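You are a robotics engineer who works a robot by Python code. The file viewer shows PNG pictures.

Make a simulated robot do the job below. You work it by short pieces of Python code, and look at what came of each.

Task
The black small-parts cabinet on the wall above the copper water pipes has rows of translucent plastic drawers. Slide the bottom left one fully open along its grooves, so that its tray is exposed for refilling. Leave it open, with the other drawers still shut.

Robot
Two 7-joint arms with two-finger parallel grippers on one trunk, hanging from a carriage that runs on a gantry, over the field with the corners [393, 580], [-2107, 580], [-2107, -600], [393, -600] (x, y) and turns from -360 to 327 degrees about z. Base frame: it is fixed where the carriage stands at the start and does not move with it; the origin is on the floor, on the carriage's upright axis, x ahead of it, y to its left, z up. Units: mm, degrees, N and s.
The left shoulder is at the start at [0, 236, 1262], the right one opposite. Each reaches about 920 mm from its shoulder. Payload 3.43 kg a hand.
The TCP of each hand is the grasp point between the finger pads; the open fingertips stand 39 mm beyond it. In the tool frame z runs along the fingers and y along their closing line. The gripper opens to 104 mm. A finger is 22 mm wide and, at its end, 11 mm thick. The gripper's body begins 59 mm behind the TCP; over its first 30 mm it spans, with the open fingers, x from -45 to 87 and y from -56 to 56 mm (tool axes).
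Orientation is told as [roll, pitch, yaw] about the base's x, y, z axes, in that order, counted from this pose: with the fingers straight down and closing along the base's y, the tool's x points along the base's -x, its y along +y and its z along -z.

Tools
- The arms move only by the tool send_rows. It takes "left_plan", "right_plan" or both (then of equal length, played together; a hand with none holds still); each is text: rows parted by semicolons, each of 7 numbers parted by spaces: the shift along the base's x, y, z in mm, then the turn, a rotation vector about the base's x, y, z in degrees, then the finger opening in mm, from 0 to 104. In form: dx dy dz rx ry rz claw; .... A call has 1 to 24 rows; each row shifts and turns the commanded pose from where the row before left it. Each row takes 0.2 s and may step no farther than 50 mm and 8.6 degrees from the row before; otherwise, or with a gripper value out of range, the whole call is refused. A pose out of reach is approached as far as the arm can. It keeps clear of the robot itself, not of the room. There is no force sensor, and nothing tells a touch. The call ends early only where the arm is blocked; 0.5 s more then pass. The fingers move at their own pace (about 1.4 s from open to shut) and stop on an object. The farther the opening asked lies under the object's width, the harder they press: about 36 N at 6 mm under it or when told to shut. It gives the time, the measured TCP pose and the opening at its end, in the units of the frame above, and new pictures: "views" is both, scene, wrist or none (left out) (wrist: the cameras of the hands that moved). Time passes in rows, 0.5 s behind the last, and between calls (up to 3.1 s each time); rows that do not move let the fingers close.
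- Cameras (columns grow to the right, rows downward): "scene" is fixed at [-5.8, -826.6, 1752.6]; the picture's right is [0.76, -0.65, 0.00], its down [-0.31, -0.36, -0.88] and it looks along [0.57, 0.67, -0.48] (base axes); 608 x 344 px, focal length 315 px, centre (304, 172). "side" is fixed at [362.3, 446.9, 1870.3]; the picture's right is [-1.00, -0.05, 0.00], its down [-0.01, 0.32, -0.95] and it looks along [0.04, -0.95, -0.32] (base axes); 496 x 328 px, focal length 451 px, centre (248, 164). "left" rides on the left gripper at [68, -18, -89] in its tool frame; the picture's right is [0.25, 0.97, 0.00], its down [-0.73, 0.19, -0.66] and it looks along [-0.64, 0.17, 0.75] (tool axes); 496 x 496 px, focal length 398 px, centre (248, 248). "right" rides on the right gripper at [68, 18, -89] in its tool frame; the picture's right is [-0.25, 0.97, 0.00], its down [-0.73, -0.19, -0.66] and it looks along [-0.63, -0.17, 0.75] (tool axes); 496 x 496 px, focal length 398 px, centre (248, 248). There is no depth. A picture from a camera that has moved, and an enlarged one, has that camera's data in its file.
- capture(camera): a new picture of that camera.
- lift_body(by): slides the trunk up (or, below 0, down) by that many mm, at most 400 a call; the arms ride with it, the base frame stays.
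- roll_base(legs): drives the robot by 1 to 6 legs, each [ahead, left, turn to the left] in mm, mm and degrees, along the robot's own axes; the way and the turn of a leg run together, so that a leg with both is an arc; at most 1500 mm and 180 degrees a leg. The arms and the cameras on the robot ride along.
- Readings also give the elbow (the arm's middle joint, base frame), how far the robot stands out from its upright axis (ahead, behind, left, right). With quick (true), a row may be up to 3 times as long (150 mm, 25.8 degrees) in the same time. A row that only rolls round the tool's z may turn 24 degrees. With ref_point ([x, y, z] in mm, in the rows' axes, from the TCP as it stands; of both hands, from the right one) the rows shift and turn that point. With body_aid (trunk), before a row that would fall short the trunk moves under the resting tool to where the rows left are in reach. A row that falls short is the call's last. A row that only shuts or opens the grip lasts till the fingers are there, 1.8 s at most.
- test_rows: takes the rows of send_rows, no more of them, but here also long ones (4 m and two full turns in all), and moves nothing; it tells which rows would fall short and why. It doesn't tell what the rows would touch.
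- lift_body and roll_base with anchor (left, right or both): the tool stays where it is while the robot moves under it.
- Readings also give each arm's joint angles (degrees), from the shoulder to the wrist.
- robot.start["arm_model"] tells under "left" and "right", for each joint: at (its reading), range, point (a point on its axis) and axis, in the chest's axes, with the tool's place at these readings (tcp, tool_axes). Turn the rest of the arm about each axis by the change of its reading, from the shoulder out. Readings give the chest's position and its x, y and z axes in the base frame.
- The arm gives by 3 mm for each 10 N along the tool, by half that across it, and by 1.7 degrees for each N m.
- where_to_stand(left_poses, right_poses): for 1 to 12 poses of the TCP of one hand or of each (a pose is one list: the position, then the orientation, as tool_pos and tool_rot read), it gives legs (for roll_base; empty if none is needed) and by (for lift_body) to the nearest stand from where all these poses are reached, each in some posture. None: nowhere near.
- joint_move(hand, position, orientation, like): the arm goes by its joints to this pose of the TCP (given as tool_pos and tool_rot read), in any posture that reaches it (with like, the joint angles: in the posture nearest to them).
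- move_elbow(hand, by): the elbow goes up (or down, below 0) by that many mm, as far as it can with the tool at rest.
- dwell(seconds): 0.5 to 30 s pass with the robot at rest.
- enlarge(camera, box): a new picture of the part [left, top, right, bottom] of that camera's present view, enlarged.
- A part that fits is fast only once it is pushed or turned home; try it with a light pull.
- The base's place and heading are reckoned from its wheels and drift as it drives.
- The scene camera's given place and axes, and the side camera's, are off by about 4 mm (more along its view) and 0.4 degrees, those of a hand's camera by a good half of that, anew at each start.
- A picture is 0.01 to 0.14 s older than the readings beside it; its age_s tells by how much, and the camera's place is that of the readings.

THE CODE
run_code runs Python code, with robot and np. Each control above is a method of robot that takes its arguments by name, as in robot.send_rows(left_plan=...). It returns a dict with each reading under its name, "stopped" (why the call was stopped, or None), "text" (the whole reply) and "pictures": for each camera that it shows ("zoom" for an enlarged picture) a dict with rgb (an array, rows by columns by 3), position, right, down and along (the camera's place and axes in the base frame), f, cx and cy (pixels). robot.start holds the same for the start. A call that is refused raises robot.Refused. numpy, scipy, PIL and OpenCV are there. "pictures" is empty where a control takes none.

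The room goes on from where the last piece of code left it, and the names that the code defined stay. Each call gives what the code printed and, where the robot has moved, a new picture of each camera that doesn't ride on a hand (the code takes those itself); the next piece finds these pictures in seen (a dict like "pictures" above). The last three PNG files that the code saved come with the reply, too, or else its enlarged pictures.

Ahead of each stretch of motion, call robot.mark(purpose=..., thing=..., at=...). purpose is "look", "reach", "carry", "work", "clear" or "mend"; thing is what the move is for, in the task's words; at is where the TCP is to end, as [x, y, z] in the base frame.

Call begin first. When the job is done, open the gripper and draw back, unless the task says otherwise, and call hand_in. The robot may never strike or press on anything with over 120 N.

Request:
begin()

```text
The code runs in /workdir/runs/start0.
t: 0.0
left_tool_pos: [474.1, -38.3, 1000.3]
left_tool_rot: [0.0, 0.0, 0.0]
left_width: 104.2
left_joint angles: [-30.0, 12.8, 52.3, 53.0, 105.8, 163.9, 135.8]
left_elbow: [169.1, 136.6, 1073.7]
right_tool_pos: [330.6, -342.4, 999.9]
right_tool_rot: [0.0, -0.1, 0.0]
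right_width: 103.8
right_joint angles: [17.8, -55.8, 95.1, 78.8, 105.8, 163.9, 88.0]
right_elbow: [-6.4, -235.4, 1072.3]
trunk travel left (down, up): [-596.0, 44.0]
robot x, y, heading: [1.7, -3.1, 0.1]
stands out: [538.0, 213.0, 333.0, 408.0]
chest position: [-0.1, 0.0, 1262.1]
chest axes: [[1.0, 0.0, 0.0], [0.0, 1.0, 0.0], [0.0, 0.0, 1.0]]
at 0 s; pictures: scene, side
```

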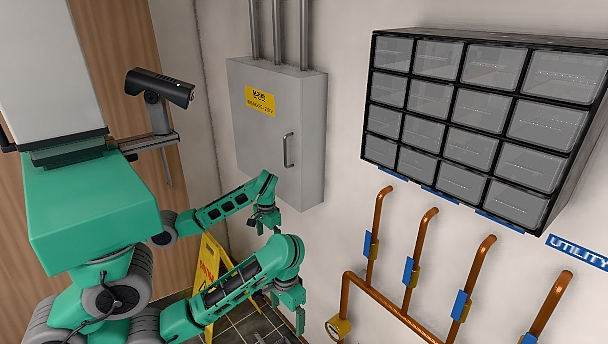

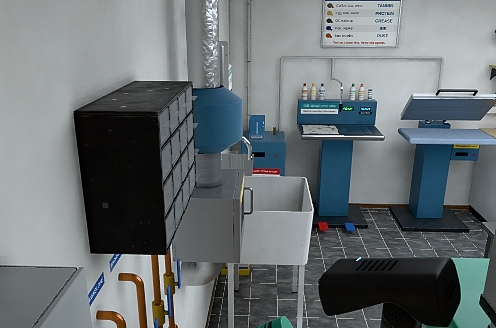

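```python
from PIL import Image
import json
print(robot.start.keys())
print(robot.start['arm_model'])
for k,p in robot.start['pictures'].items():
    print(k,{a:b for a,b in p.items() if a!='rgb'})
z1=robot.enlarge(camera='scene',box=[345,100,465,200])
z2=robot.enlarge(camera='side',box=[130,150,230,270])
z3=robot.enlarge(camera='scene',box=[340,10,608,250])
for i,z in enumerate([z1,z2,z3]):
    p=z['pictures']['zoom']; print({a:b for a,b in p.items() if a!='rgb'},p['rgb'].shape)
    Image.fromarray(p['rgb']).save(f'z{i}.png')
```

```text
dict_keys(['stopped', 'text', 't', 'left_tool_pos', 'left_tool_rot', 'left_width', 'left_joint angles', 'left_elbow', 'right_tool_pos', 'right_tool_rot', 'right_width', 'right_joint angles', 'right_elbow', 'trunk travel left (down, up)', 'robot x, y, heading', 'stands out', 'chest position', 'chest axes', 'pictures', 'arm_model'])
{'left': {'at': [-30.02, 12.81, 52.26, 52.98, 105.82, 163.86, 135.84], 'range': [[-107.0, 107.0], [-66.0, 124.0], [-26.0, 95.0], [2.0, 147.0], [-164.0, 164.0], [-164.0, 164.0], [-172.0, 172.0]], 'point': [[0.0, 235.9, 102.8], [0.0, 235.9, 0.0], [31.0, 218.0, -157.7], [171.7, 136.7, -191.8], [279.1, 74.7, -168.3], [474.8, -38.4, -47.8], [474.8, -38.4, -117.8]], 'axis': [[0.0, 0.0, 1.0], [-0.5003, -0.8658, 0.0], [-0.5003, -0.8658, 0.0], [-0.5003, -0.8658, 0.0], [-0.7642, 0.4416, -0.4702], [-0.6033, 0.6213, 0.5001], [-0.0001, 0.0, 1.0]], 'slides': [False, False, False, False, False, False, False], 'tcp': [474.8, -38.4, -262.3], 'tool_axes': [[-1.0, 0.0, -0.0001], [0.0, 1.0, 0.0], [0.0001, 0.0, -1.0]]}, 'right': {'at': [17.84, -55.81, 95.11, 78.79, 105.83, 163.86, 87.98], 'range': [[-107.0, 107.0], [-66.0, 124.0], [-26.0, 95.0], [2.0, 147.0], [-164.0, 164.0], [-164.0, 164.0], [-172.0, 172.0]], 'point': [[0.0, -235.9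, 102.8], [0.0, -235.9, 0.0], [-127.3, -194.9, -90.9], [-2.2, -235.2, -192.2], [115.8, -273.2, -168.5], [330.9, -342.4, -47.9], [330.9, -342.4, -117.9]], 'axis': [[0.0, 0.0, -1.0], [-0.3064, -0.9519, 0.0], [-0.3064, -0.9519, 0.0], [-0.3064, -0.9519, 0.0], [0.8397, -0.2703, 0.471], [0.8659, -0.0307, -0.4993], [0.0009, -0.0003, -1.0]], 'slides': [False, False, False, False, False, False, False], 'tcp': [331.1, -342.5, -262.4], 'tool_axes': [[-1.0, 0.0, -0.0009], [0.0, 1.0, -0.0003], [0.0009, -0.0003, -1.0]]}}
scene {'position': array([  -5.8, -826.6, 1752.6]), 'right': array([ 0.7642, -0.645 ,  0.    ]), 'down': array([-0.3071, -0.3639, -0.8793]), 'along': array([ 0.5671,  0.672 , -0.4762]), 'f': 315.4, 'cx': 304.0, 'cy': 172.0, 'age_s': 0.105}
right {'position': array([ 264.1, -326.1, 1087.7]), 'right': array([ 2.539e-01,  9.672e-01, -7.000e-04]), 'down': array([ 0.729 , -0.1909,  0.6574]), 'along': array([ 0.6357, -0.1674, -0.7536]), 'f': 398.1, 'cx': 248.0, 'cy': 248.0, 'age_s': 0.086}
left {'position': array([ 407. ,  -56.7, 1090.2]), 'right': array([-2.517e-01,  9.678e-01,  1.000e-04]), 'down': array([0.7299, 0.1898, 0.6567]), 'along': array([ 0.6355,  0.1653, -0.7542]), 'f': 398.1, 'cx': 248.0, 'cy': 248.0, 'age_s': 0.102}
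side {'position': array([ 362.3,  446.9, 1870.3]), 'right': array([-0.9989, -0.0469,  0.    ]), 'down': array([-0.0149,  0.317 , -0.9483]), 'along': array([ 0.0444, -0.9473, -0.3173]), 'f': 450.6, 'cx': 248.0, 'cy': 164.0, 'age_s': 0.11}
{'position': array([  -5.8, -826.6, 1752.6]), 'right': array([ 0.7642, -0.645 ,  0.    ]), 'down': array([-0.3071, -0.3639, -0.8793]), 'along': array([ 0.5671,  0.672 , -0.4762]), 'f': 1085.0, 'cx': -43.4, 'cy': 247.7, 'age_s': 0.105} (344, 608, 3)
{'position': array([ 362.3,  446.9, 1870.3]), 'right': array([-0.9989, -0.0469,  0.    ]), 'down': array([-0.0149,  0.317 , -0.9483]), 'along': array([ 0.0444, -0.9473, -0.3173]), 'f': 1231.6, 'cx': 433.9, 'cy': 38.3, 'age_s': 0.11} (328, 496, 3)
{'position': array([  -5.8, -826.6, 1752.6]), 'right': array([ 0.7642, -0.645 ,  0.    ]), 'down': array([-0.3071, -0.3639, -0.8793]), 'along': array([ 0.5671,  0.672 , -0.4762]), 'f': 452.1, 'cx': 172.3, 'cy': 232.2, 'age_s': 0.105} (344, 608, 3)
at 0 s; pictures: z0.png, z1.png, z2.png
```

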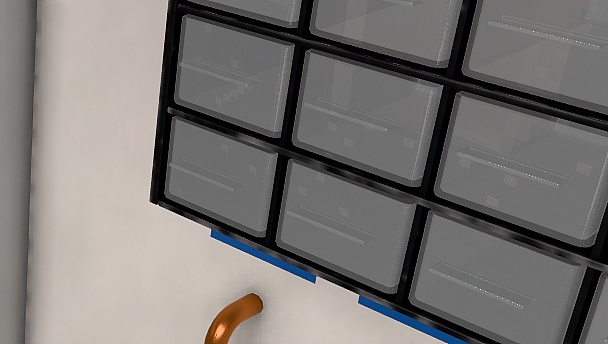

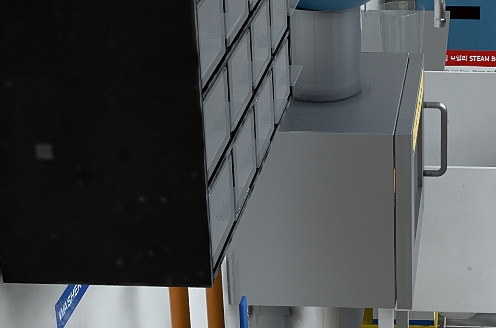

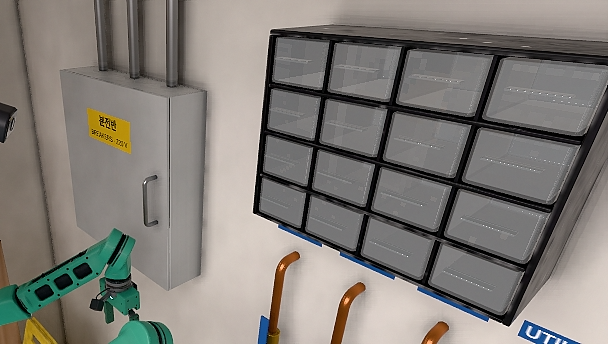

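```python
Z={}
def zoom(cam,box,name,gain=None):
    z=robot.enlarge(camera=cam,box=box)['pictures']['zoom']; Z[name]=z
    im=z['rgb']
    if gain: im=np.clip((im.astype(float)-gain[0])*255/(gain[1]-gain[0]),0,255).astype(np.uint8)
    Image.fromarray(im).resize((im.shape[1]*2,im.shape[0]*2),Image.LANCZOS).save(name+'.png')
    return z
def ray(p,u,v):
    d=p['along']+p['right']*(u-p['cx'])/p['f']+p['down']*(v-p['cy'])/p['f']
    return np.array(p['position'],float),d/np.linalg.norm(d)
def tri(rs):
    A=np.zeros((3,3));b=np.zeros(3)
    for o,d in rs:
        M=np.eye(3)-np.outer(d,d);A+=M;b+=M@o
    x=np.linalg.solve(A,b)
    return x,[np.linalg.norm(np.cross(x-o,d)) for o,d in rs]
def proj(p,X):
    d=np.array(X,float)-p['position']
    return np.array([p['cx']+p['f']*d@p['right']/(d@p['along']),p['cy']+p['f']*d@p['down']/(d@p['along'])])
def onplane(p,u,v,ax,val):
    o,d=ray(p,u,v);return o+d*(val-o[ax])/d[ax]
zoom('scene',[340,122,442,180],'a',(40,190))
zoom('side',[140,200,224,262],'b',(0,160))
zoom('side',[130,70,230,160],'c',(0,160))
S=robot.start['pictures']['scene'];D=robot.start['pictures']['side']
print(tri([ray(S,372,31),ray(D,158,112)]))
print(tri([ray(S,360,158),ray(D,167,254)]))
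print(tri([ray(S,539,236),ray(D,197,190)]))
```

```text
(array([ 567.66370567, -367.44114486, 1697.18663301]), [np.float64(0.5876119434531932), np.float64(0.5876119434534355)])
(array([ 568.2084409 , -366.02542543, 1400.929502  ]), [np.float64(1.2573407440477695), np.float64(1.257340744047998)])
(array([ 571.12232242, -760.95821695, 1391.49277522]), [np.float64(8.376570375029608), np.float64(8.37657037502979)])
at 0 s; pictures: a.png, b.png, c.png
```

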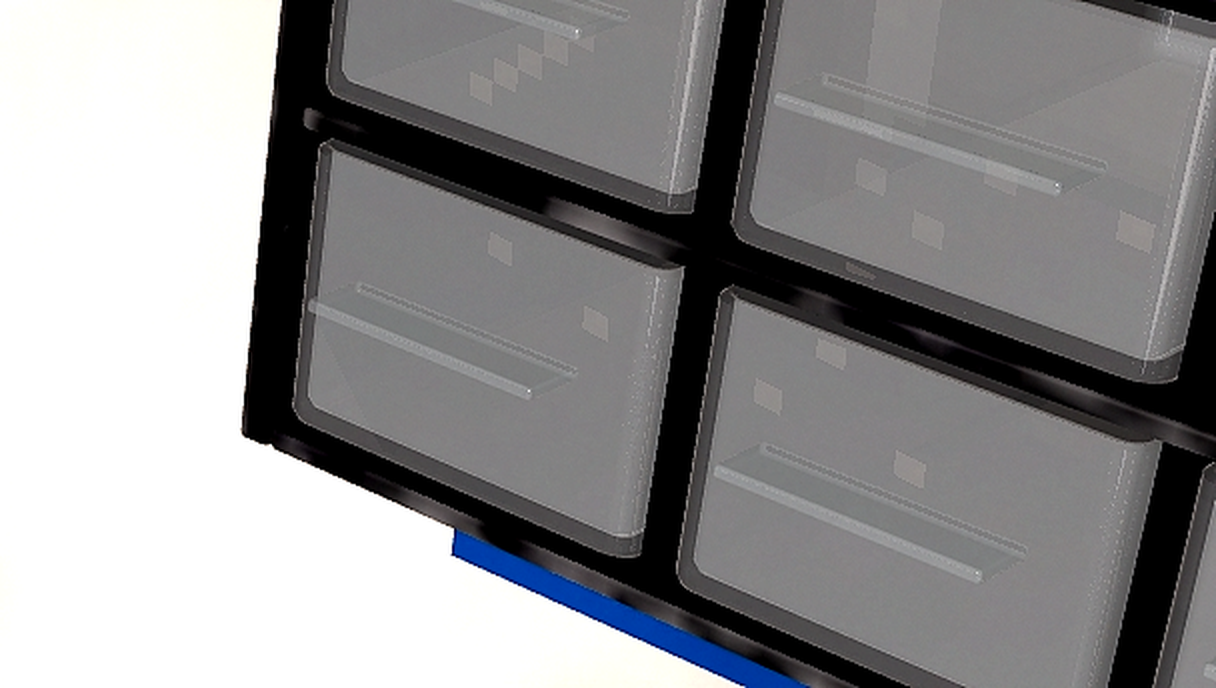

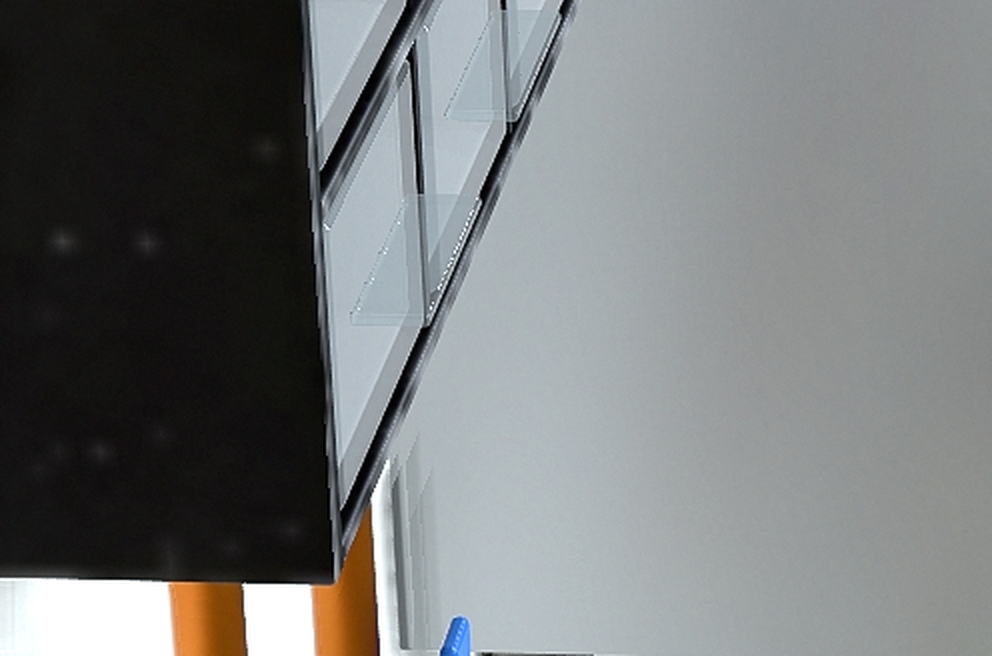

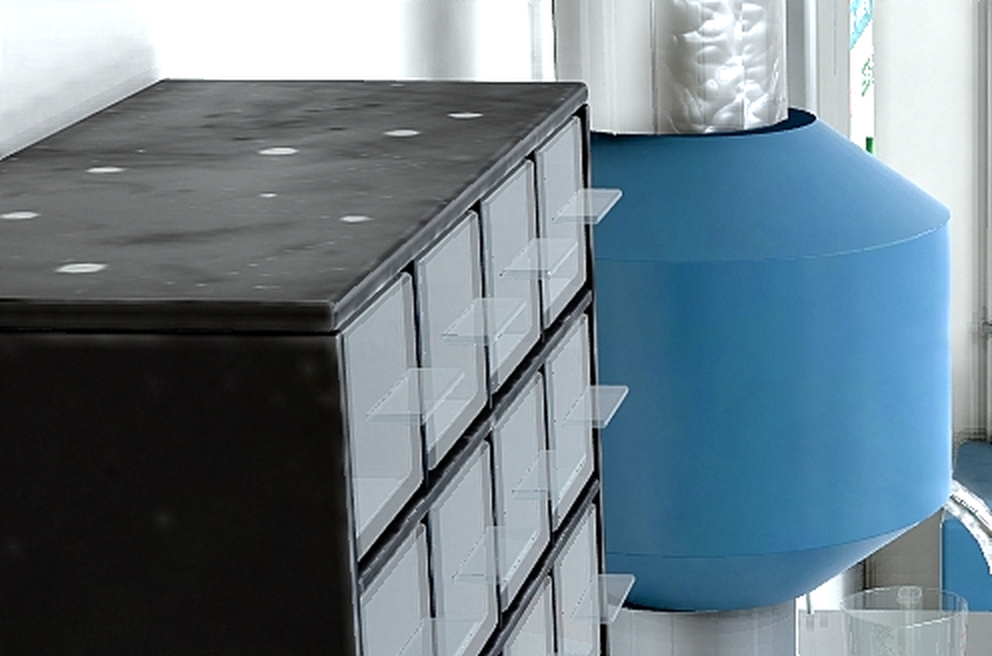

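```python
a,b,c=Z['a'],Z['b'],Z['c']
def T(pa,pb): return tri([ray(a,pa[0]/2,pa[1]/2),ray(b,pb[0]/2,pb[1]/2)])
for n,pa,pb in [('FL',(312,303),(428,316)),('FR',(530,391),(480,197)),('BL',(360,287),(353,314)),('BR',(576,371),(405,196)),('cab BL',(243,436),(336,582)),('drawer TL',(322,146),(326,226)),('drawer TR',(682,268),(408,62)),('drawer BL',(296,418),(340,512)),
   ('FL2',(717,468),(510,120)),('FR2',(980,574),(560,12))]:
    x,e=T(pa,pb);print(n,x.round(1),np.round(e,1))
print('top far',tri([ray(c,586/2,84/2),ray(S,608,50)]))
for u,v in [(360,158),(372,31),(539,236)]:
    print(onplane(S,u,v,0,568))
# side plane y=-366
for u,v in [(74,111),(90,252),(158,112),(167,254)]:
    print(onplane(D,u,v,1,-366))
print(onplane(c,586/2,84/2,2,1699),onplane(c,333/2,302/2,2,1699),onplane(c,162/2,80/2,2,1699))
zoom('scene',[200,40,420,344],'d')
zoom('side',[0,180,300,328],'e')
```

```text
FL [ 553.7 -392.8 1443.1] [1.5 1.5]
FR [ 553.6 -446.9 1443.1] [1.4 1.4]
BL [ 568.6 -393.2 1442.7] [1.2 1.2]
BR [ 569.  -446.5 1442.8] [1. 1.]
cab BL [ 568.8 -366.3 1398.6] [1.5 1.5]
drawer TL [ 569.4 -379.2 1468.8] [1.4 1.4]
drawer TR [ 571.7 -463.4 1467.6] [3.1 3.1]
drawer BL [ 570.3 -378.8 1407. ] [1.5 1.5]
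FL2 [ 555.1 -488.4 1441.8] [1.5 1.5]
FR2 [ 553.5 -543.7 1443. ] [1.1 1.1]
top far (array([ 566.39900907, -749.76604992, 1698.05640819]), [np.float64(0.1953361930661961), np.float64(0.19533619306604422)])
[ 568.         -367.16119064 1402.45772988]
[ 568.         -367.36184405 1697.73352537]
[ 568.         -763.79253554 1402.91538281]
[ 725.55284767 -366.         1697.2357287 ]
[ 728.78058902 -366.         1400.21229164]
[ 567.19728822 -366.         1696.90795582]
[ 567.47299552 -366.         1399.85197431]
[ 565.52973866 -744.56687188 1699.        ] [ 566.59244864 -361.20714633 1699.        ] [ 722.1675221  -747.40833982 1699.        ]
at 0 s; pictures: d.png, e.png
```

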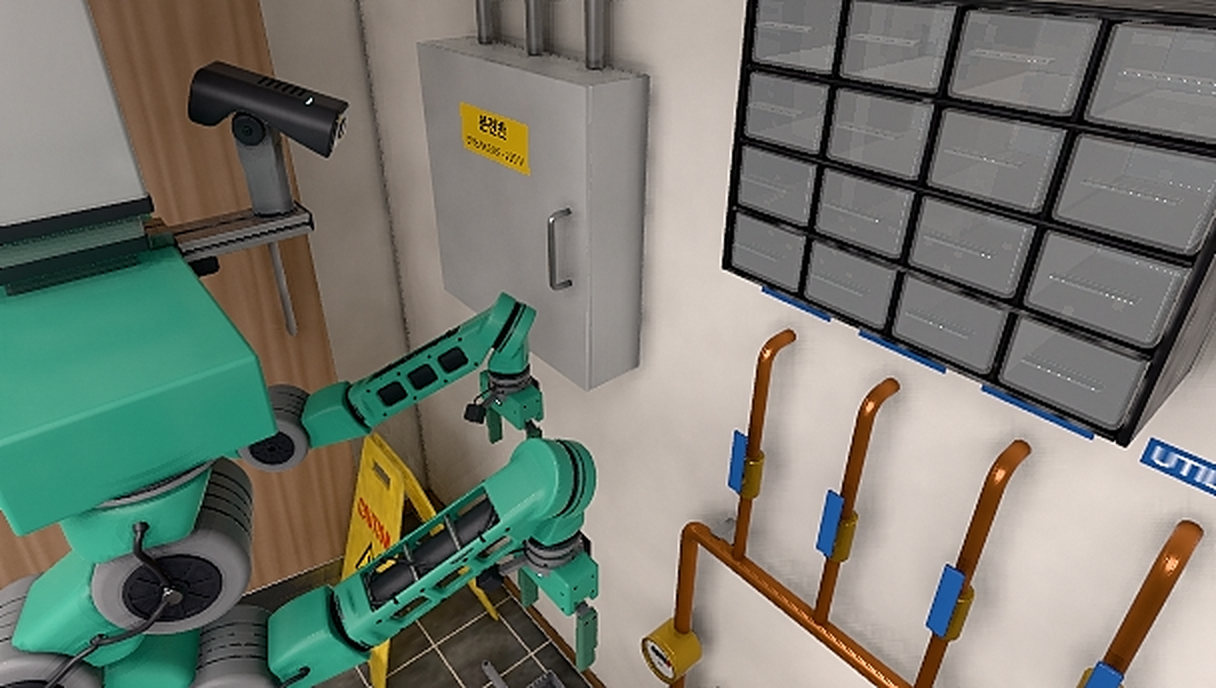

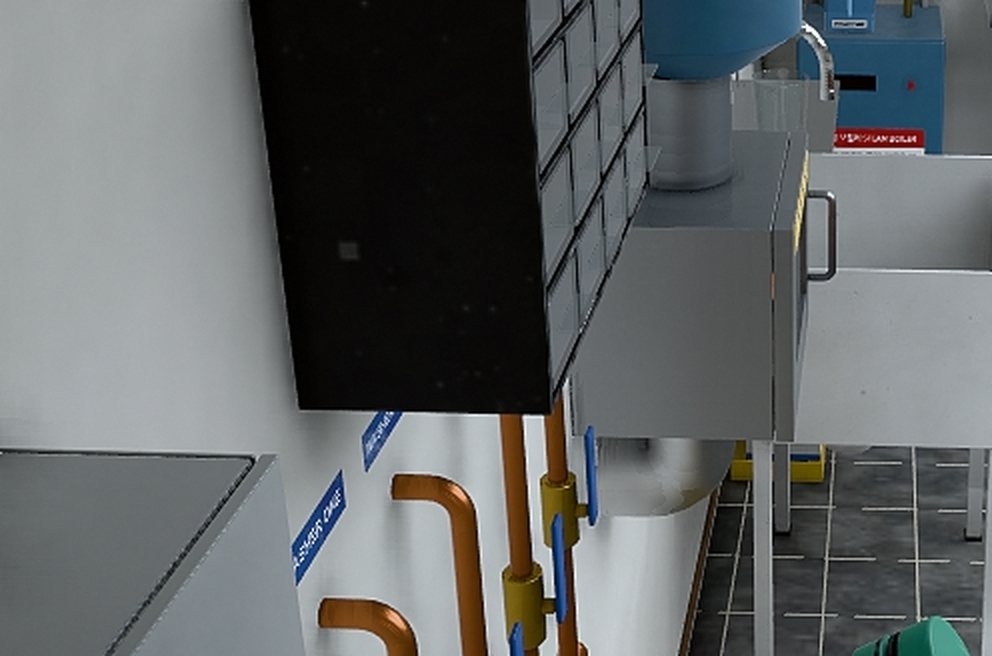

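```python
from scipy.spatial.transform import Rotation as Rot
R0=np.diag([-1.,1,-1])
def Rof(rpy): return Rot.from_euler('xyz',rpy,degrees=True).as_matrix()@R0
def rpyof(R): return Rot.from_matrix(R@R0).as_euler('xyz',degrees=True)
for name,o in [('A',[90,0,-90]),('B',[-90,0,90])]:
    print(name,Rof(o).round(2).T)
    r=robot.where_to_stand(right_poses=[[x,-420,1442]+o for x in (527,480,430,380,340)])
    print(r['text'])
    rv=Rot.from_matrix(Rof(o)@Rof([0,0,0]).T).as_rotvec(degrees=True)
    d=np.array([460,-420,1442])-robot.start['right_tool_pos']
    plan=' '.join(f'{v:.2f}' for v in [*d,*rv,30])+'; 67 0 0 0 0 0 30; -140 0 0 0 0 0 30; -50 0 0 0 0 0 30'
    print(plan);print(robot.test_rows(right_plan=plan)['text'])
```

```text
A [[-0.  1.  0.]
 [ 0.  0.  1.]
 [ 1.  0. -0.]]
legs: []
by: 0.0
129.40 -77.60 442.10 69.28 -69.28 -69.28 30.00; 67 0 0 0 0 0 30; -140 0 0 0 0 0 30; -50 0 0 0 0 0 30
right hand would fall short: row 1, 2, 3, 4 (row 1: joint 3, 6 at its end (1 is at the shoulder); short by 458.0 mm and 117.0 degrees; another posture of the arm reaches the last pose; with body_aid the robot looks for a place from which the rows are in reach)
B [[-0. -1.  0.]
 [-0.  0. -1.]
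 [ 1. -0. -0.]]
legs: []
by: 0.0
129.40 -77.60 442.10 -69.28 -69.28 69.28 30.00; 67 0 0 0 0 0 30; -140 0 0 0 0 0 30; -50 0 0 0 0 0 30
right hand would fall short: row 1, 2, 3, 4 (row 1: joint 5 at its end (1 is at the shoulder); short by 52.0 mm and 14.0 degrees; another posture of the arm reaches the last pose; with body_aid the robot looks for a place from which the rows are in reach)
at 0 s; pictures: scene, side
```

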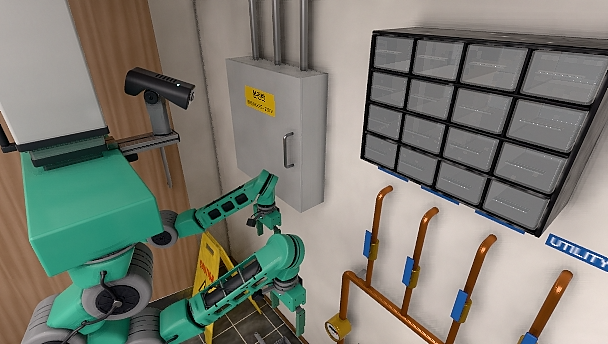

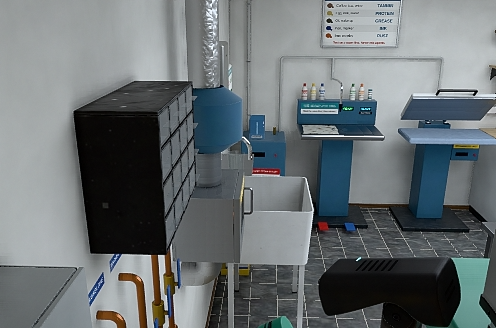

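```python
from scipy.optimize import least_squares
AM=robot.start['arm_model']
def fk(q,hand='right',chest=(0,0,1262.1),pts=False):
    m=AM[hand];R=np.eye(3);t=np.zeros(3);P=[]
    for i in range(7):
        p=np.array(m['point'][i]);ax=np.array(m['axis'][i]);ax=ax/np.linalg.norm(ax)
        P.append(R@p+t+chest)
        Ri=Rot.from_rotvec(ax*np.radians(q[i]-m['at'][i])).as_matrix()
        t=t+R@(p-Ri@p);R=R@Ri
    X=R@np.array(m['tcp'])+t+chest
    Rt=R@np.array(m['tool_axes']).T
    return (X,Rt,np.array(P)) if pts else (X,Rt)
lo,hi=np.array(AM['right']['range']).T
def ik(X,R,q0,w=0.01,chest=(0,0,1262.1),hand='right'):
    def f(q):
        x,r=fk(q,hand,chest)
        return np.r_[x-X,5*Rot.from_matrix(r@R.T).as_rotvec(degrees=True),w*(q-q0)]
    s=least_squares(f,np.clip(q0,lo+1e-3,hi-1e-3),bounds=(lo,hi))
    return s.x,np.linalg.norm(s.fun[:6])
q0=np.array(AM['right']['at'])
print(fk(q0))
rng=np.random.default_rng(0)
np.set_printoptions(suppress=True,linewidth=160)
for name,o in [('A',[90,0,-90]),('B',[-90,0,90])]:
  for x in (527,380):
    print(name,x);sol=[]
    for k in range(30):
        q,e=ik(np.array([x,-420,1442]),Rof(o),rng.uniform(lo,hi),w=0.001)
        if e<1: sol.append(q)
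    sol.sort(key=lambda q:np.abs(q-q0).max())
    for q in sol[:14]:
        P=fk(q,pts=True)[2]
        print(q.round(0),'marg',np.minimum(q-lo,hi-q).min().round(0),'elbow',P[3].round(0),'wrist',P[5].round(0))
```

```text
(array([ 331.1, -342.5,  999.7]), array([[-1.e+00,  0.e+00,  9.e-04],
       [ 0.e+00,  1.e+00, -3.e-04],
       [-9.e-04, -3.e-04, -1.e+00]]))
A 527
[ 30.   4.  77.  76.  57. -83. 101.] marg 18.0 elbow [ 153. -326. 1112.] wrist [ 312. -420. 1442.]
[ 30.  10.  68.  82.  57. -86. 104.] marg 27.0 elbow [ 166. -334. 1104.] wrist [ 312. -420. 1442.]
[ 30.  10.  66.  83.  57. -86. 104.] marg 29.0 elbow [ 168. -335. 1103.] wrist [ 312. -420. 1442.]
[ 30.  15.  59.  88.  58. -88. 106.] marg 36.0 elbow [ 178. -341. 1097.] wrist [ 312. -420. 1442.]
[ 30.  22.  47.  95.  59. -91. 109.] marg 48.0 elbow [ 193. -350. 1090.] wrist [ 312. -420. 1442.]
[ 30.  43.   9. 118.  61. -98. 115.] marg 29.0 elbow [ 226. -369. 1077.] wrist [ 312. -420. 1442.]
[ 30.  44.   9. 118.  61. -98. 115.] marg 29.0 elbow [ 226. -369. 1077.] wrist [ 312. -420. 1442.]
A 380
[ 48. -25.  95.  92.  77. -93. 104.] marg 0.0 elbow [  64. -307. 1095.] wrist [ 165. -420. 1442.]
[ 48. -25.  95.  92.  77. -93. 104.] marg 0.0 elbow [  64. -307. 1095.] wrist [ 165. -420. 1442.]
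[ 48. -25.  95.  92.  77. -93. 104.] marg 0.0 elbow [  64. -307. 1095.] wrist [ 165. -420. 1442.]
[ 48. -25.  95.  92.  77. -93. 104.] marg 0.0 elbow [  64. -307. 1095.] wrist [ 165. -420. 1442.]
[ 48. -25.  95.  92.  77. -93. 104.] marg 0.0 elbow [  64. -307. 1095.] wrist [ 165. -420. 1442.]
[ 48. -11.  81.  99.  79. -99. 111.] marg 14.0 elbow [  89. -335. 1081.] wrist [ 165. -420. 1442.]
[  48.  -25.   95.   92. -158.   93. -131.] marg 0.0 elbow [  64. -307. 1095.] wrist [ 165. -420. 1442.]
[  48.   -5.   74.  102.   80. -101.  114.] marg 21.0 elbow [ 100. -347. 1077.] wrist [ 165. -420. 1442.]
[  48.  -20.   89.   95. -160.   95. -130.] marg 4.0 elbow [  74. -318. 1089.] wrist [ 165. -420. 1442.]
[  48.    1.   67.  106.   80. -103.  117.] marg 28.0 elbow [ 111. -359. 1073.] wrist [ 165. -420. 1442.]
[  48.    1.   67.  106. -164.  103. -127.] marg 0.0 elbow [ 111. -359. 1073.] wrist [ 165. -420. 1442.]
[  48.    1.   67.  106. -164.  103. -127.] marg 0.0 elbow [ 111. -359. 1073.] wrist [ 165. -420. 1442.]
[  48.   20.   41.  120.   84. -110.  126.] marg 27.0 elbow [ 144. -396. 1065.] wrist [ 165. -420. 1442.]
[  48.   26.   33.  124.   85. -112.  128.] marg 23.0 elbow [ 152. -405. 1064.] wrist [ 165. -420. 1442.]
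B 527
[ 31.  -4.  91.  65.  56. -78. -83.] marg 4.0 elbow [ 130. -313. 1128.] wrist [ 312. -420. 1442.]
[ 31.   1.  83.  71.  56. -81. -81.] marg 12.0 elbow [ 143. -320. 1118.] wrist [ 312. -420. 1442.]
[ 31.   3.  79.  74.  56. -82. -79.] marg 16.0 elbow [ 150. -324. 1114.] wrist [ 312. -420. 1442.]
[ 31.   4.  77.  75.  56. -82. -79.] marg 18.0 elbow [ 152. -325. 1113.] wrist [ 312. -420. 1442.]
[ 31.  16.  57.  89.  58. -89. -73.] marg 38.0 elbow [ 182. -343. 1095.] wrist [ 312. -420. 1442.]
[ 31.  20.  51.  93.  58. -90. -72.] marg 44.0 elbow [ 189. -347. 1092.] wrist [ 312. -420. 1442.]
[ 31.  24.  44.  97.  59. -92. -70.] marg 50.0 elbow [ 197. -352. 1088.] wrist [ 312. -420. 1442.]
[ 31.  26.  40. 100.  59. -93. -69.] marg 47.0 elbow [ 202. -355. 1086.] wrist [ 312. -420. 1442.]
[ 31.  29.  34. 103.  59. -94. -68.] marg 44.0 elbow [ 208. -358. 1084.] wrist [ 312. -420. 1442.]
[ 31.  36.  24. 110.  60. -96. -67.] marg 37.0 elbow [ 217. -364. 1080.] wrist [ 312. -420. 1442.]
[ 31.  51.  -6. 126.  61. -99. -64.] marg 20.0 elbow [ 231. -372. 1075.] wrist [ 312. -420. 1442.]
B 380
[ 48. -25.  95.  92.  77. -93. -76.] marg 0.0 elbow [  64. -307. 1095.] wrist [ 165. -420. 1442.]
[ 48. -25.  95.  92.  77. -93. -76.] marg 0.0 elbow [  64. -307. 1095.] wrist [ 165. -420. 1442.]
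[ 48. -25.  95.  92.  77. -93. -76.] marg 0.0 elbow [  64. -307. 1095.] wrist [ 165. -420. 1442.]
[ 48. -12.  82.  98.  79. -98. -69.] marg 13.0 elbow [  87. -333. 1082.] wrist [ 165. -420. 1442.]
[  48.  -25.   95.   92. -158.   93.   49.] marg 0.0 elbow [  64. -307. 1095.] wrist [ 165. -420. 1442.]
[  48.  -25.   95.   92. -158.   93.   49.] marg 0.0 elbow [  64. -307. 1095.] wrist [ 165. -420. 1442.]
[  48.  -25.   95.   92. -158.   93.   49.] marg 0.0 elbow [  64. -307. 1095.] wrist [ 165. -420. 1442.]
[  48.   -6.   75.  102.   80. -101.  -66.] marg 20.0 elbow [  98. -345. 1077.] wrist [ 165. -420. 1442.]
[  48.   -4.   73.  103.   80. -101.  -65.] marg 22.0 elbow [ 102. -349. 1076.] wrist [ 165. -420. 1442.]
[  48.    1.   66.  106. -164.  103.   53.] marg 0.0 elbow [ 111. -359. 1072.] wrist [ 165. -420. 1442.]
[  48.    1.   66.  106. -164.  103.   53.] marg 0.0 elbow [ 111. -359. 1072.] wrist [ 165. -420. 1442.]
[  48.    1.   66.  106. -164.  103.   53.] marg 0.0 elbow [ 111. -359. 1072.] wrist [ 165. -420. 1442.]
[  48.    1.   66.  106. -164.  103.   53.] marg 0.0 elbow [ 111. -359. 1072.] wrist [ 165. -420. 1442.]
[  48.   10.   55.  112.   82. -107.  -59.] marg 35.0 elbow [ 127. -377. 1068.] wrist [ 165. -420. 1442.]
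at 0 s; pictures: none, as the robot has not moved
```

```python
for name,o,qg in [('A',[90,0,-90],[40,10,60,98,70,-98,112]),('B',[-90,0,90],[40,10,60,98,70,-98,-68])]:
  for x in (440,):
    Xg=np.array([x,-420,1442.])
    q1,e=ik(Xg,Rof(o),np.array(qg,float));print(name,x,q1.round(1),e)
    A0=fk(q0)[0]
    for s in np.linspace(0,1,13):
        X,R,P=fk(q0+(q1-q0)*s,pts=True)
        u=(Xg-A0)/np.linalg.norm(Xg-A0);dev=np.linalg.norm(np.cross(X-A0,u))
        print(round(s,2),X.round(0),'tip',(X+39*R[:,2]).round(0),'z',R[:,2].round(2),'wrist',P[5].round(0),'dev',dev.round(0))
# same wrist branch from another stand
for dy in (0,-100,-150,-200,-250):
  for dx in (0,-100):
    out=[]
    for x in (527,380):
        q,e=ik(np.array([x,-420,1442.]),Rof([90,0,-90]),np.array([10,0,70,85,150,95,-130.]),chest=(dx,dy,1262.1));out.append((q.round(0),round(e,1)))
    print(dx,dy,out)
```

```text
A 440 [ 39.2   7.9  60.8 100.9  69.8 -98.5 113.6] 0.0001345846716073506
0.0 [ 331. -342. 1000.] tip [ 331. -343.  961.] z [ 0. -0. -1.] wrist [ 331. -342. 1214.] dev 0.0
0.08 [ 340. -436. 1036.] tip [ 342. -452. 1001.] z [ 0.05 -0.39 -0.92] wrist [ 329. -353. 1234.] dev 86.0
0.17 [ 348. -517. 1105.] tip [ 352. -545. 1078.] z [ 0.1  -0.71 -0.69] wrist [ 325. -363. 1253.] dev 154.0
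0.25 [ 351. -571. 1197.] tip [ 357. -607. 1183.] z [ 0.14 -0.92 -0.35] wrist [ 320. -373. 1273.] dev 195.0
0.33 [ 352. -593. 1299.] tip [ 359. -632. 1301.] z [ 0.18 -0.98  0.03] wrist [ 314. -382. 1293.] dev 204.0
0.42 [ 352. -582. 1398.] tip [ 360. -617. 1413.] z [ 0.21 -0.89  0.4 ] wrist [ 307. -391. 1312.] dev 186.0
0.5 [ 356. -544. 1478.] tip [ 366. -571. 1505.] z [ 0.27 -0.68  0.68] wrist [ 298. -398. 1332.] dev 150.0
0.58 [ 366. -490. 1532.] tip [ 380. -506. 1565.] z [ 0.36 -0.4   0.84] wrist [ 289. -405. 1351.] dev 109.0
0.67 [ 384. -436. 1555.] tip [ 404. -440. 1588.] z [ 0.5  -0.12  0.86] wrist [ 278. -410. 1370.] dev 81.0
0.75 [ 408. -394. 1549.] tip [ 433. -390. 1578.] z [0.66 0.1  0.75] wrist [ 266. -415. 1389.] dev 71.0
0.83 [ 430. -375. 1521.] tip [ 462. -367. 1542.] z [0.82 0.2  0.53] wrist [ 253. -418. 1407.] dev 64.0
0.92 [ 444. -385. 1482.] tip [ 481. -378. 1492.] z [0.95 0.16 0.27] wrist [ 240. -420. 1425.] dev 42.0
1.0 [ 440. -420. 1442.] tip [ 479. -420. 1442.] z [ 1.  0. -0.] wrist [ 225. -420. 1442.] dev 0.0
B 440 [ 39.2   7.9  60.8 100.9  69.8 -98.5 -66.5] 0.0001342378796394331
0.0 [ 331. -342. 1000.] tip [ 331. -343.  961.] z [ 0. -0. -1.] wrist [ 331. -342. 1214.] dev 0.0
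0.08 [ 340. -436. 1036.] tip [ 342. -452. 1001.] z [ 0.05 -0.39 -0.92] wrist [ 329. -353. 1234.] dev 86.0
0.17 [ 348. -517. 1105.] tip [ 352. -545. 1078.] z [ 0.1  -0.71 -0.69] wrist [ 325. -363. 1253.] dev 154.0
0.25 [ 351. -571. 1197.] tip [ 357. -607. 1183.] z [ 0.14 -0.92 -0.35] wrist [ 320. -373. 1273.] dev 195.0
0.33 [ 352. -593. 1299.] tip [ 359. -632. 1300.] z [ 0.18 -0.98  0.03] wrist [ 314. -382. 1293.] dev 204.0
0.42 [ 352. -582. 1397.] tip [ 360. -617. 1413.] z [ 0.21 -0.89  0.4 ] wrist [ 307. -391. 1312.] dev 186.0
0.5 [ 356. -544. 1478.] tip [ 366. -571. 1505.] z [ 0.27 -0.68  0.68] wrist [ 298. -398. 1332.] dev 150.0
0.58 [ 366. -491. 1532.] tip [ 380. -506. 1564.] z [ 0.36 -0.4   0.84] wrist [ 289. -405. 1351.] dev 110.0
0.67 [ 384. -436. 1554.] tip [ 404. -441. 1588.] z [ 0.5  -0.12  0.86] wrist [ 278. -410. 1370.] dev 81.0
0.75 [ 407. -394. 1549.] tip [ 433. -390. 1578.] z [0.66 0.1  0.75] wrist [ 266. -415. 1389.] dev 71.0
0.83 [ 430. -375. 1521.] tip [ 462. -368. 1542.] z [0.82 0.2  0.53] wrist [ 253. -418. 1407.] dev 63.0
0.92 [ 444. -385. 1482.] tip [ 481. -378. 1492.] z [0.95 0.16 0.27] wrist [ 240. -420. 1425.] dev 42.0
1.0 [ 440. -420. 1442.] tip [ 479. -420. 1442.] z [ 1.  0. -0.] wrist [ 225. -420. 1442.] dev 0.0
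0 0 [(array([  25.,   58.,  -13.,  131.,  164.,  108., -126.]), np.float64(39.2)), (array([  39.,   56.,   -8.,  147.,  164.,  134., -132.]), np.float64(43.8))]
-100 0 [(array([  19.,   62.,  -13.,  114.,  164.,   92., -121.]), np.float64(45.2)), (array([  28.,   57.,  -13.,  137.,  164.,  116., -128.]), np.float64(38.4))]
0 -100 [(array([  15.,   32.,   26.,  115.,  164.,  101., -123.]), np.float64(0.0)), (array([  27.,   23.,   38.,  131.,  164.,  124., -128.]), np.float64(0.0))]
-100 -100 [(array([  11.,   59.,  -13.,  118.,  164.,   89., -119.]), np.float64(5.7)), (array([  18.,   24.,   37.,  117.,  164.,  106., -124.]), np.float64(0.0))]
0 -150 [(array([   6.,    3.,   70.,   91.,  161.,   88., -118.]), np.float64(0.0)), (array([  12.,  -11.,   75.,  116.,  157.,  109., -125.]), np.float64(0.0))]
-100 -150 [(array([   5.,   18.,   62.,   74.,  164.,   76., -114.]), np.float64(0.0)), (array([   7.,   -2.,   72.,   99.,  159.,   94., -120.]), np.float64(0.0))]
0 -200 [(array([  -3.,    3.,   70.,   91.,  151.,   88., -115.]), np.float64(0.0)), (array([  -6.,  -13.,   77.,  116.,  140.,  109., -125.]), np.float64(0.0))]
-100 -200 [(array([  -2.,   18.,   62.,   74.,  156.,   76., -110.]), np.float64(0.0)), (array([  -3.,   -3.,   73.,   99.,  148.,   94., -118.]), np.float64(0.0))]
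0 -250 [(array([ -12.,    4.,   70.,   90.,  142.,   88., -112.]), np.float64(0.0)), (array([ -22.,  -13.,   77.,  114.,  125.,  106., -123.]), np.float64(0.0))]
-100 -250 [(array([  -9.,   19.,   61.,   73.,  149.,   76., -107.]), np.float64(0.0)), (array([ -14.,   -2.,   73.,   98.,  138.,   94., -115.]), np.float64(0.0))]
at 0 s; pictures: none, as the robot has not moved
```

```python
def pathinfo(q1):
    A0=fk(q0)[0];Xg=fk(q1)[0];u=(Xg-A0)/np.linalg.norm(Xg-A0);dev=0;mx=0
    for s in np.linspace(0,1,61):
        X,R=fk(q0+(q1-q0)*s);dev=max(dev,np.linalg.norm(np.cross(X-A0,u)))
        for sy in(-1,1): mx=max(mx,(X+39*R[:,2]+sy*63*R[:,1])[0])
    return round(dev,1),round(mx,1)
for x in (400,430,460):
  for y in (-420,-440,-460):
    for qg in ([40,-8,82,88,68,-92,108],[40,10,60,98,70,-98,112],[40,30,28,118,73,-105,120]):
        q1,e=ik(np.array([x,y,1442.]),Rof([90,0,-90]),np.array(qg,float))
        print(x,y,q1.round(0),pathinfo(q1))
print('head cam front',tri([ray(S,192,95),ray(D,322,290)]))
```

```text
400 -420 [ 45. -12.  83.  94.  75. -95. 108.] (np.float64(208.2), np.float64(459.3))
400 -420 [  45.    4.   63.  105.   77. -102.  117.] (np.float64(206.1), np.float64(456.8))
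400 -420 [  45.   27.   32.  123.   81. -110.  126.] (np.float64(204.3), np.float64(454.4))
400 -440 [ 48. -10.  83.  92.  77. -95. 107.] (np.float64(202.1), np.float64(460.1))
400 -440 [  48.    6.   62.  103.   79. -101.  115.] (np.float64(200.0), np.float64(457.7))
400 -440 [  48.   28.   31.  121.   83. -109.  124.] (np.float64(198.6), np.float64(455.4))
400 -460 [ 50.  -8.  82.  89.  80. -95. 105.] (np.float64(195.8), np.float64(461.2))
400 -460 [  50.    7.   61.  101.   82. -100.  113.] (np.float64(193.7), np.float64(458.8))
400 -460 [  50.   29.   29.  119.   84. -107.  122.] (np.float64(192.7), np.float64(456.6))
430 -420 [ 40.  -9.  82.  90.  69. -93. 107.] (np.float64(206.9), np.float64(487.4))
430 -420 [ 41.   7.  61. 102.  71. -99. 114.] (np.float64(204.7), np.float64(485.2))
430 -420 [  41.   29.   30.  120.   75. -108.  123.] (np.float64(202.6), np.float64(483.6))
430 -440 [ 43.  -7.  82.  88.  72. -92. 105.] (np.float64(201.0), np.float64(488.2))
430 -440 [ 43.   8.  61. 100.  74. -99. 113.] (np.float64(198.9), np.float64(486.0))
430 -440 [  43.   30.   29.  118.   77. -106.  121.] (np.float64(197.2), np.float64(484.5))
430 -460 [ 46.  -5.  81.  85.  75. -92. 103.] (np.float64(194.9), np.float64(489.1))
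430 -460 [ 46.  10.  60.  98.  77. -98. 111.] (np.float64(192.8), np.float64(487.0))
430 -460 [  46.   31.   28.  116.   79. -105.  119.] (np.float64(191.6), np.float64(485.6))
460 -420 [ 37.  -5.  81.  86.  65. -90. 105.] (np.float64(207.3), np.float64(515.3))
460 -420 [ 37.  10.  60.  99.  67. -97. 112.] (np.float64(204.9), np.float64(513.6))
460 -420 [  37.   31.   28.  117.   70. -104.  120.] (np.float64(202.7), np.float64(512.6))
460 -440 [ 40.  -3.  80.  84.  68. -89. 103.] (np.float64(201.5), np.float64(516.0))
460 -440 [ 40.  11.  59.  97.  69. -96. 110.] (np.float64(199.3), np.float64(514.3))
460 -440 [  40.   32.   27.  116.   72. -103.  118.] (np.float64(197.3), np.float64(513.4))
460 -460 [ 42.  -1.  79.  81.  70. -89. 102.] (np.float64(195.6), np.float64(516.8))
460 -460 [ 42.  13.  58.  94.  72. -95. 109.] (np.float64(193.5), np.float64(515.1))
460 -460 [  42.   33.   26.  114.   74. -102.  116.] (np.float64(191.9), np.float64(514.3))
head cam front (array([ 291.56377813,  -37.04816898, 1544.24585037]), [np.float64(1.622616026689811), np.float64(1.6226160266898104)])
at 0 s; pictures: none, as the robot has not moved
```

```python
q1,e=ik(np.array([415,-460,1442.]),Rof([90,0,-90]),np.array([48,14,52,106,80,-102,116.]));print(q1.round(1),pathinfo(q1))
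robot.mark(purpose='reach',thing='pull tab of the bottom left drawer',at=[527,-420,1442])
r=robot.joint_move(hand='right',position=[415,-460,1442],orientation=[90,0,-90],like=[float(v) for v in q1])
print(r['text'])
def cap(cam,name,s=2):
    p=robot.capture(camera=cam)['pictures'][cam];Z[name]=p
    im=p['rgb'];Image.fromarray(im).resize((im.shape[1]*s,im.shape[0]*s),Image.LANCZOS).save(name+'.png');return p
h1=cap('right','h1')
for X in [(553.6,-393,1443),(553.6,-447,1443),(568.6,-393,1443),(568.6,-447,1443)]: print(proj(h1,X)*2)
```

```text
[  48.2   15.1   51.4  104.6   79.9 -101.3  114.7] (np.float64(192.4), np.float64(472.1))
t: 6.5
left_tool_pos: [474.0, -38.3, 1000.3]
left_tool_rot: [0.0, 0.0, 0.0]
left_width: 104.2
left_joint angles: [-30.0, 12.0, 59.8, 46.5, 104.7, 165.0, 134.7]
left_elbow: [171.4, 136.8, 1070.5]
right_tool_pos: [413.3, -461.0, 1440.9]
right_tool_rot: [90.3, 0.1, -90.1]
right_width: 103.8
right_joint angles: [48.2, 7.1, 69.2, 91.7, 78.7, -98.3, 111.1]
right_elbow: [122.1, -374.5, 1081.1]
trunk travel left (down, up): [-596.0, 44.0]
robot x, y, heading: [1.7, -3.1, 0.1]
stands out: [538.0, 100.0, 333.0, 519.0]
chest position: [-0.1, -0.3, 1241.9]
chest axes: [[1.0, 0.0, -0.0001], [0.0, 1.0, 0.0], [0.0001, 0.0, 1.0]]
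[ 422.19747867 -174.09754381]
[486.86715216  87.6108919 ]
[ 426.41866067 -175.80024929]
[487.09218824  72.69436821]
at 7 s; pictures: scene, side, h1.png
```

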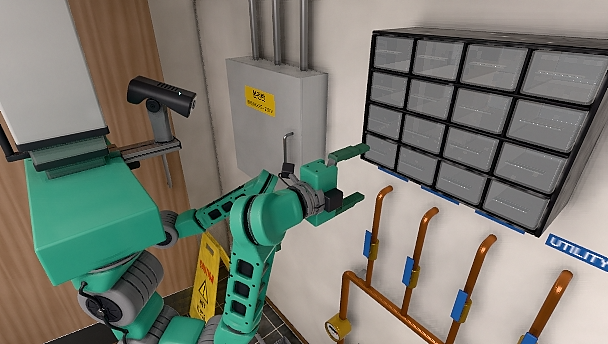

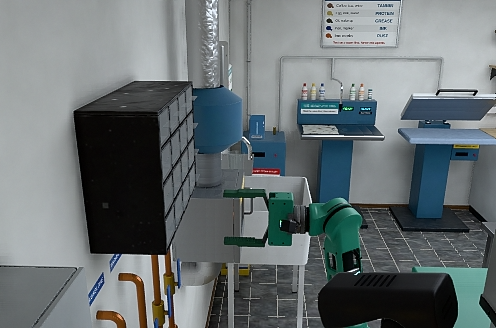

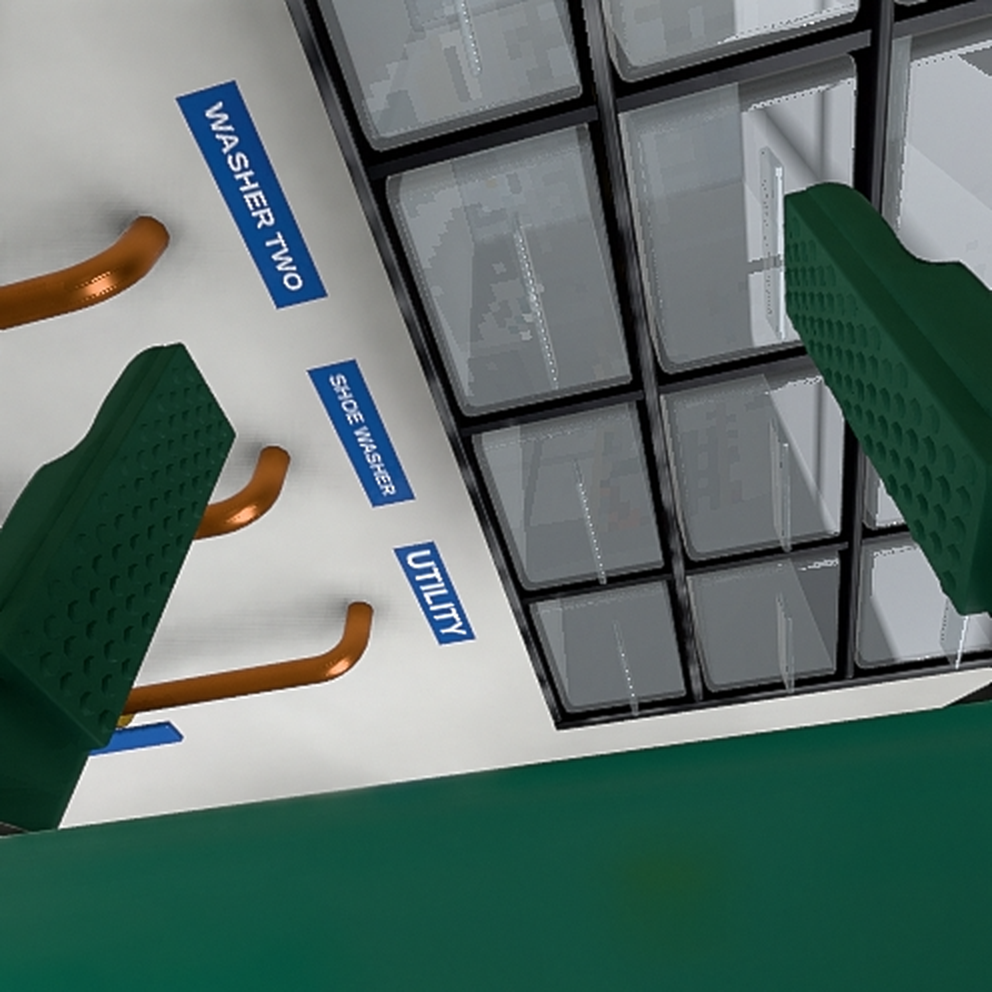

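```python
Xc=np.array(r['right_tool_pos']);Rc=Rof(r['right_tool_rot'])
for sx in(-11,11):
    for sy in (-52,52): print(sx,sy,(proj(h1,Xc+Rc@np.array([sx,sy,39]))*2).round(0))
def rows(ds,w):
    ws=w if hasattr(w,'__len__') else [w]*len(ds)
    return '; '.join(' '.join(f'{v:.2f}' for v in [*d,0,0,0,ww]) for d,ww in zip(ds,ws))
cmd=np.array([415,-460,1442.])
tgt=np.array([485,-420,1441.5])
n=6;s=np.linspace(0,1,n+1);sm=3*s**2-2*s**3
path=np.c_[cmd[0]+(tgt[0]-cmd[0])*sm,cmd[1]+(tgt[1]-cmd[1])*(1-(1-sm)**1.6),cmd[2]+(tgt[2]-cmd[2])*sm]
plan=rows(np.diff(path,axis=0),28);print(plan)
t=robot.test_rows(right_plan=plan+'; 42 0 0 0 0 0 28; -150 0 0 0 0 0 0; -50 0 0 0 0 0 30');print(t['text'])
```

```text
-11 -52 [253. 438.]
-11 52 [799. 319.]
11 -52 [198. 343.]
11 52 [797. 197.]
5.19 4.63 -0.04 0.00 0.00 0.00 28.00; 12.96 10.62 -0.09 0.00 0.00 0.00 28.00; 16.85 11.55 -0.12 0.00 0.00 0.00 28.00; 16.85 8.58 -0.12 0.00 0.00 0.00 28.00; 12.96 3.99 -0.09 0.00 0.00 0.00 28.00; 5.19 0.62 -0.04 0.00 0.00 0.00 28.00
every row is in reach
at 7 s; pictures: scene, side
```

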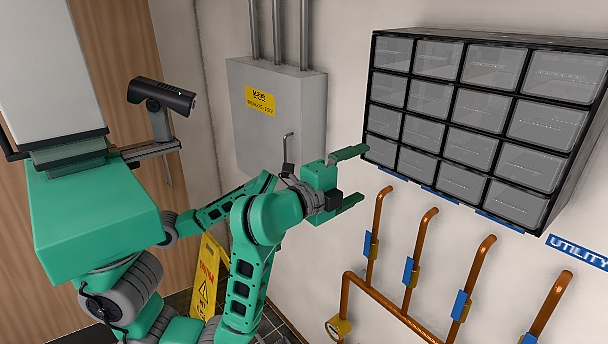

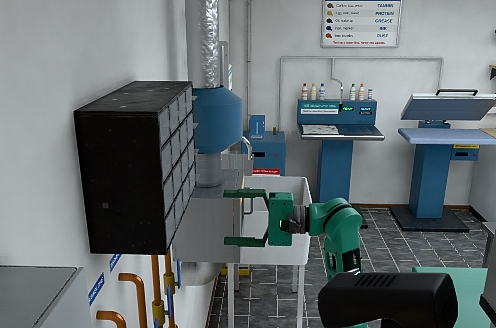

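```python
r=robot.send_rows(right_plan=plan);print(r['text'])
h2=cap('right','h2')
Xc=np.array(r['right_tool_pos']);Rc=Rof(r['right_tool_rot'])
for X in [(553.6,-393,1443),(553.6,-447,1443),(568.6,-393,1443),(568.6,-447,1443)]: print((proj(h2,X)*2).round(0))
for sx in(-11,11):
    for sy in (-14,14): print(sx,sy,(proj(h2,Xc+Rc@np.array([sx,sy,39]))*2).round(0))
zoom('side',[150,195,234,251],'b2',(0,160))
zoom('scene',[330,122,432,180],'a2',(20,190))
```

```text
t: 8.2
left_tool_pos: [474.1, -38.3, 1000.3]
left_tool_rot: [0.0, 0.0, 0.0]
left_width: 104.2
left_joint angles: [-30.0, 12.0, 59.1, 47.1, 105.0, 164.7, 135.1]
left_elbow: [171.4, 136.8, 1070.5]
right_tool_pos: [486.1, -419.8, 1442.1]
right_tool_rot: [90.2, 0.0, -90.1]
right_width: 28.0
right_joint angles: [34.2, 9.7, 68.1, 87.1, 62.6, -92.5, 109.1]
right_elbow: [161.0, -345.4, 1087.3]
right joints allow a turn about the tool's z of: [70.0, -290.0]
trunk travel left (down, up): [-583.0, 57.0]
robot x, y, heading: [1.7, -3.1, 0.1]
stands out: [538.0, 98.0, 333.0, 479.0]
chest position: [0.7, 0.1, 1243.9]
chest axes: [[1.0, 0.0, 0.0], [0.0, 1.0, 0.0], [0.0, 0.0, 1.0]]
[465. 113.]
[530. 358.]
[466.  91.]
[528. 326.]
-11 -14 [441. 383.]
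-11 14 [586. 350.]
11 -14 [404. 279.]
11 14 [562. 239.]
at 8 s; pictures: scene, side, h2.png, b2.png, a2.png
```

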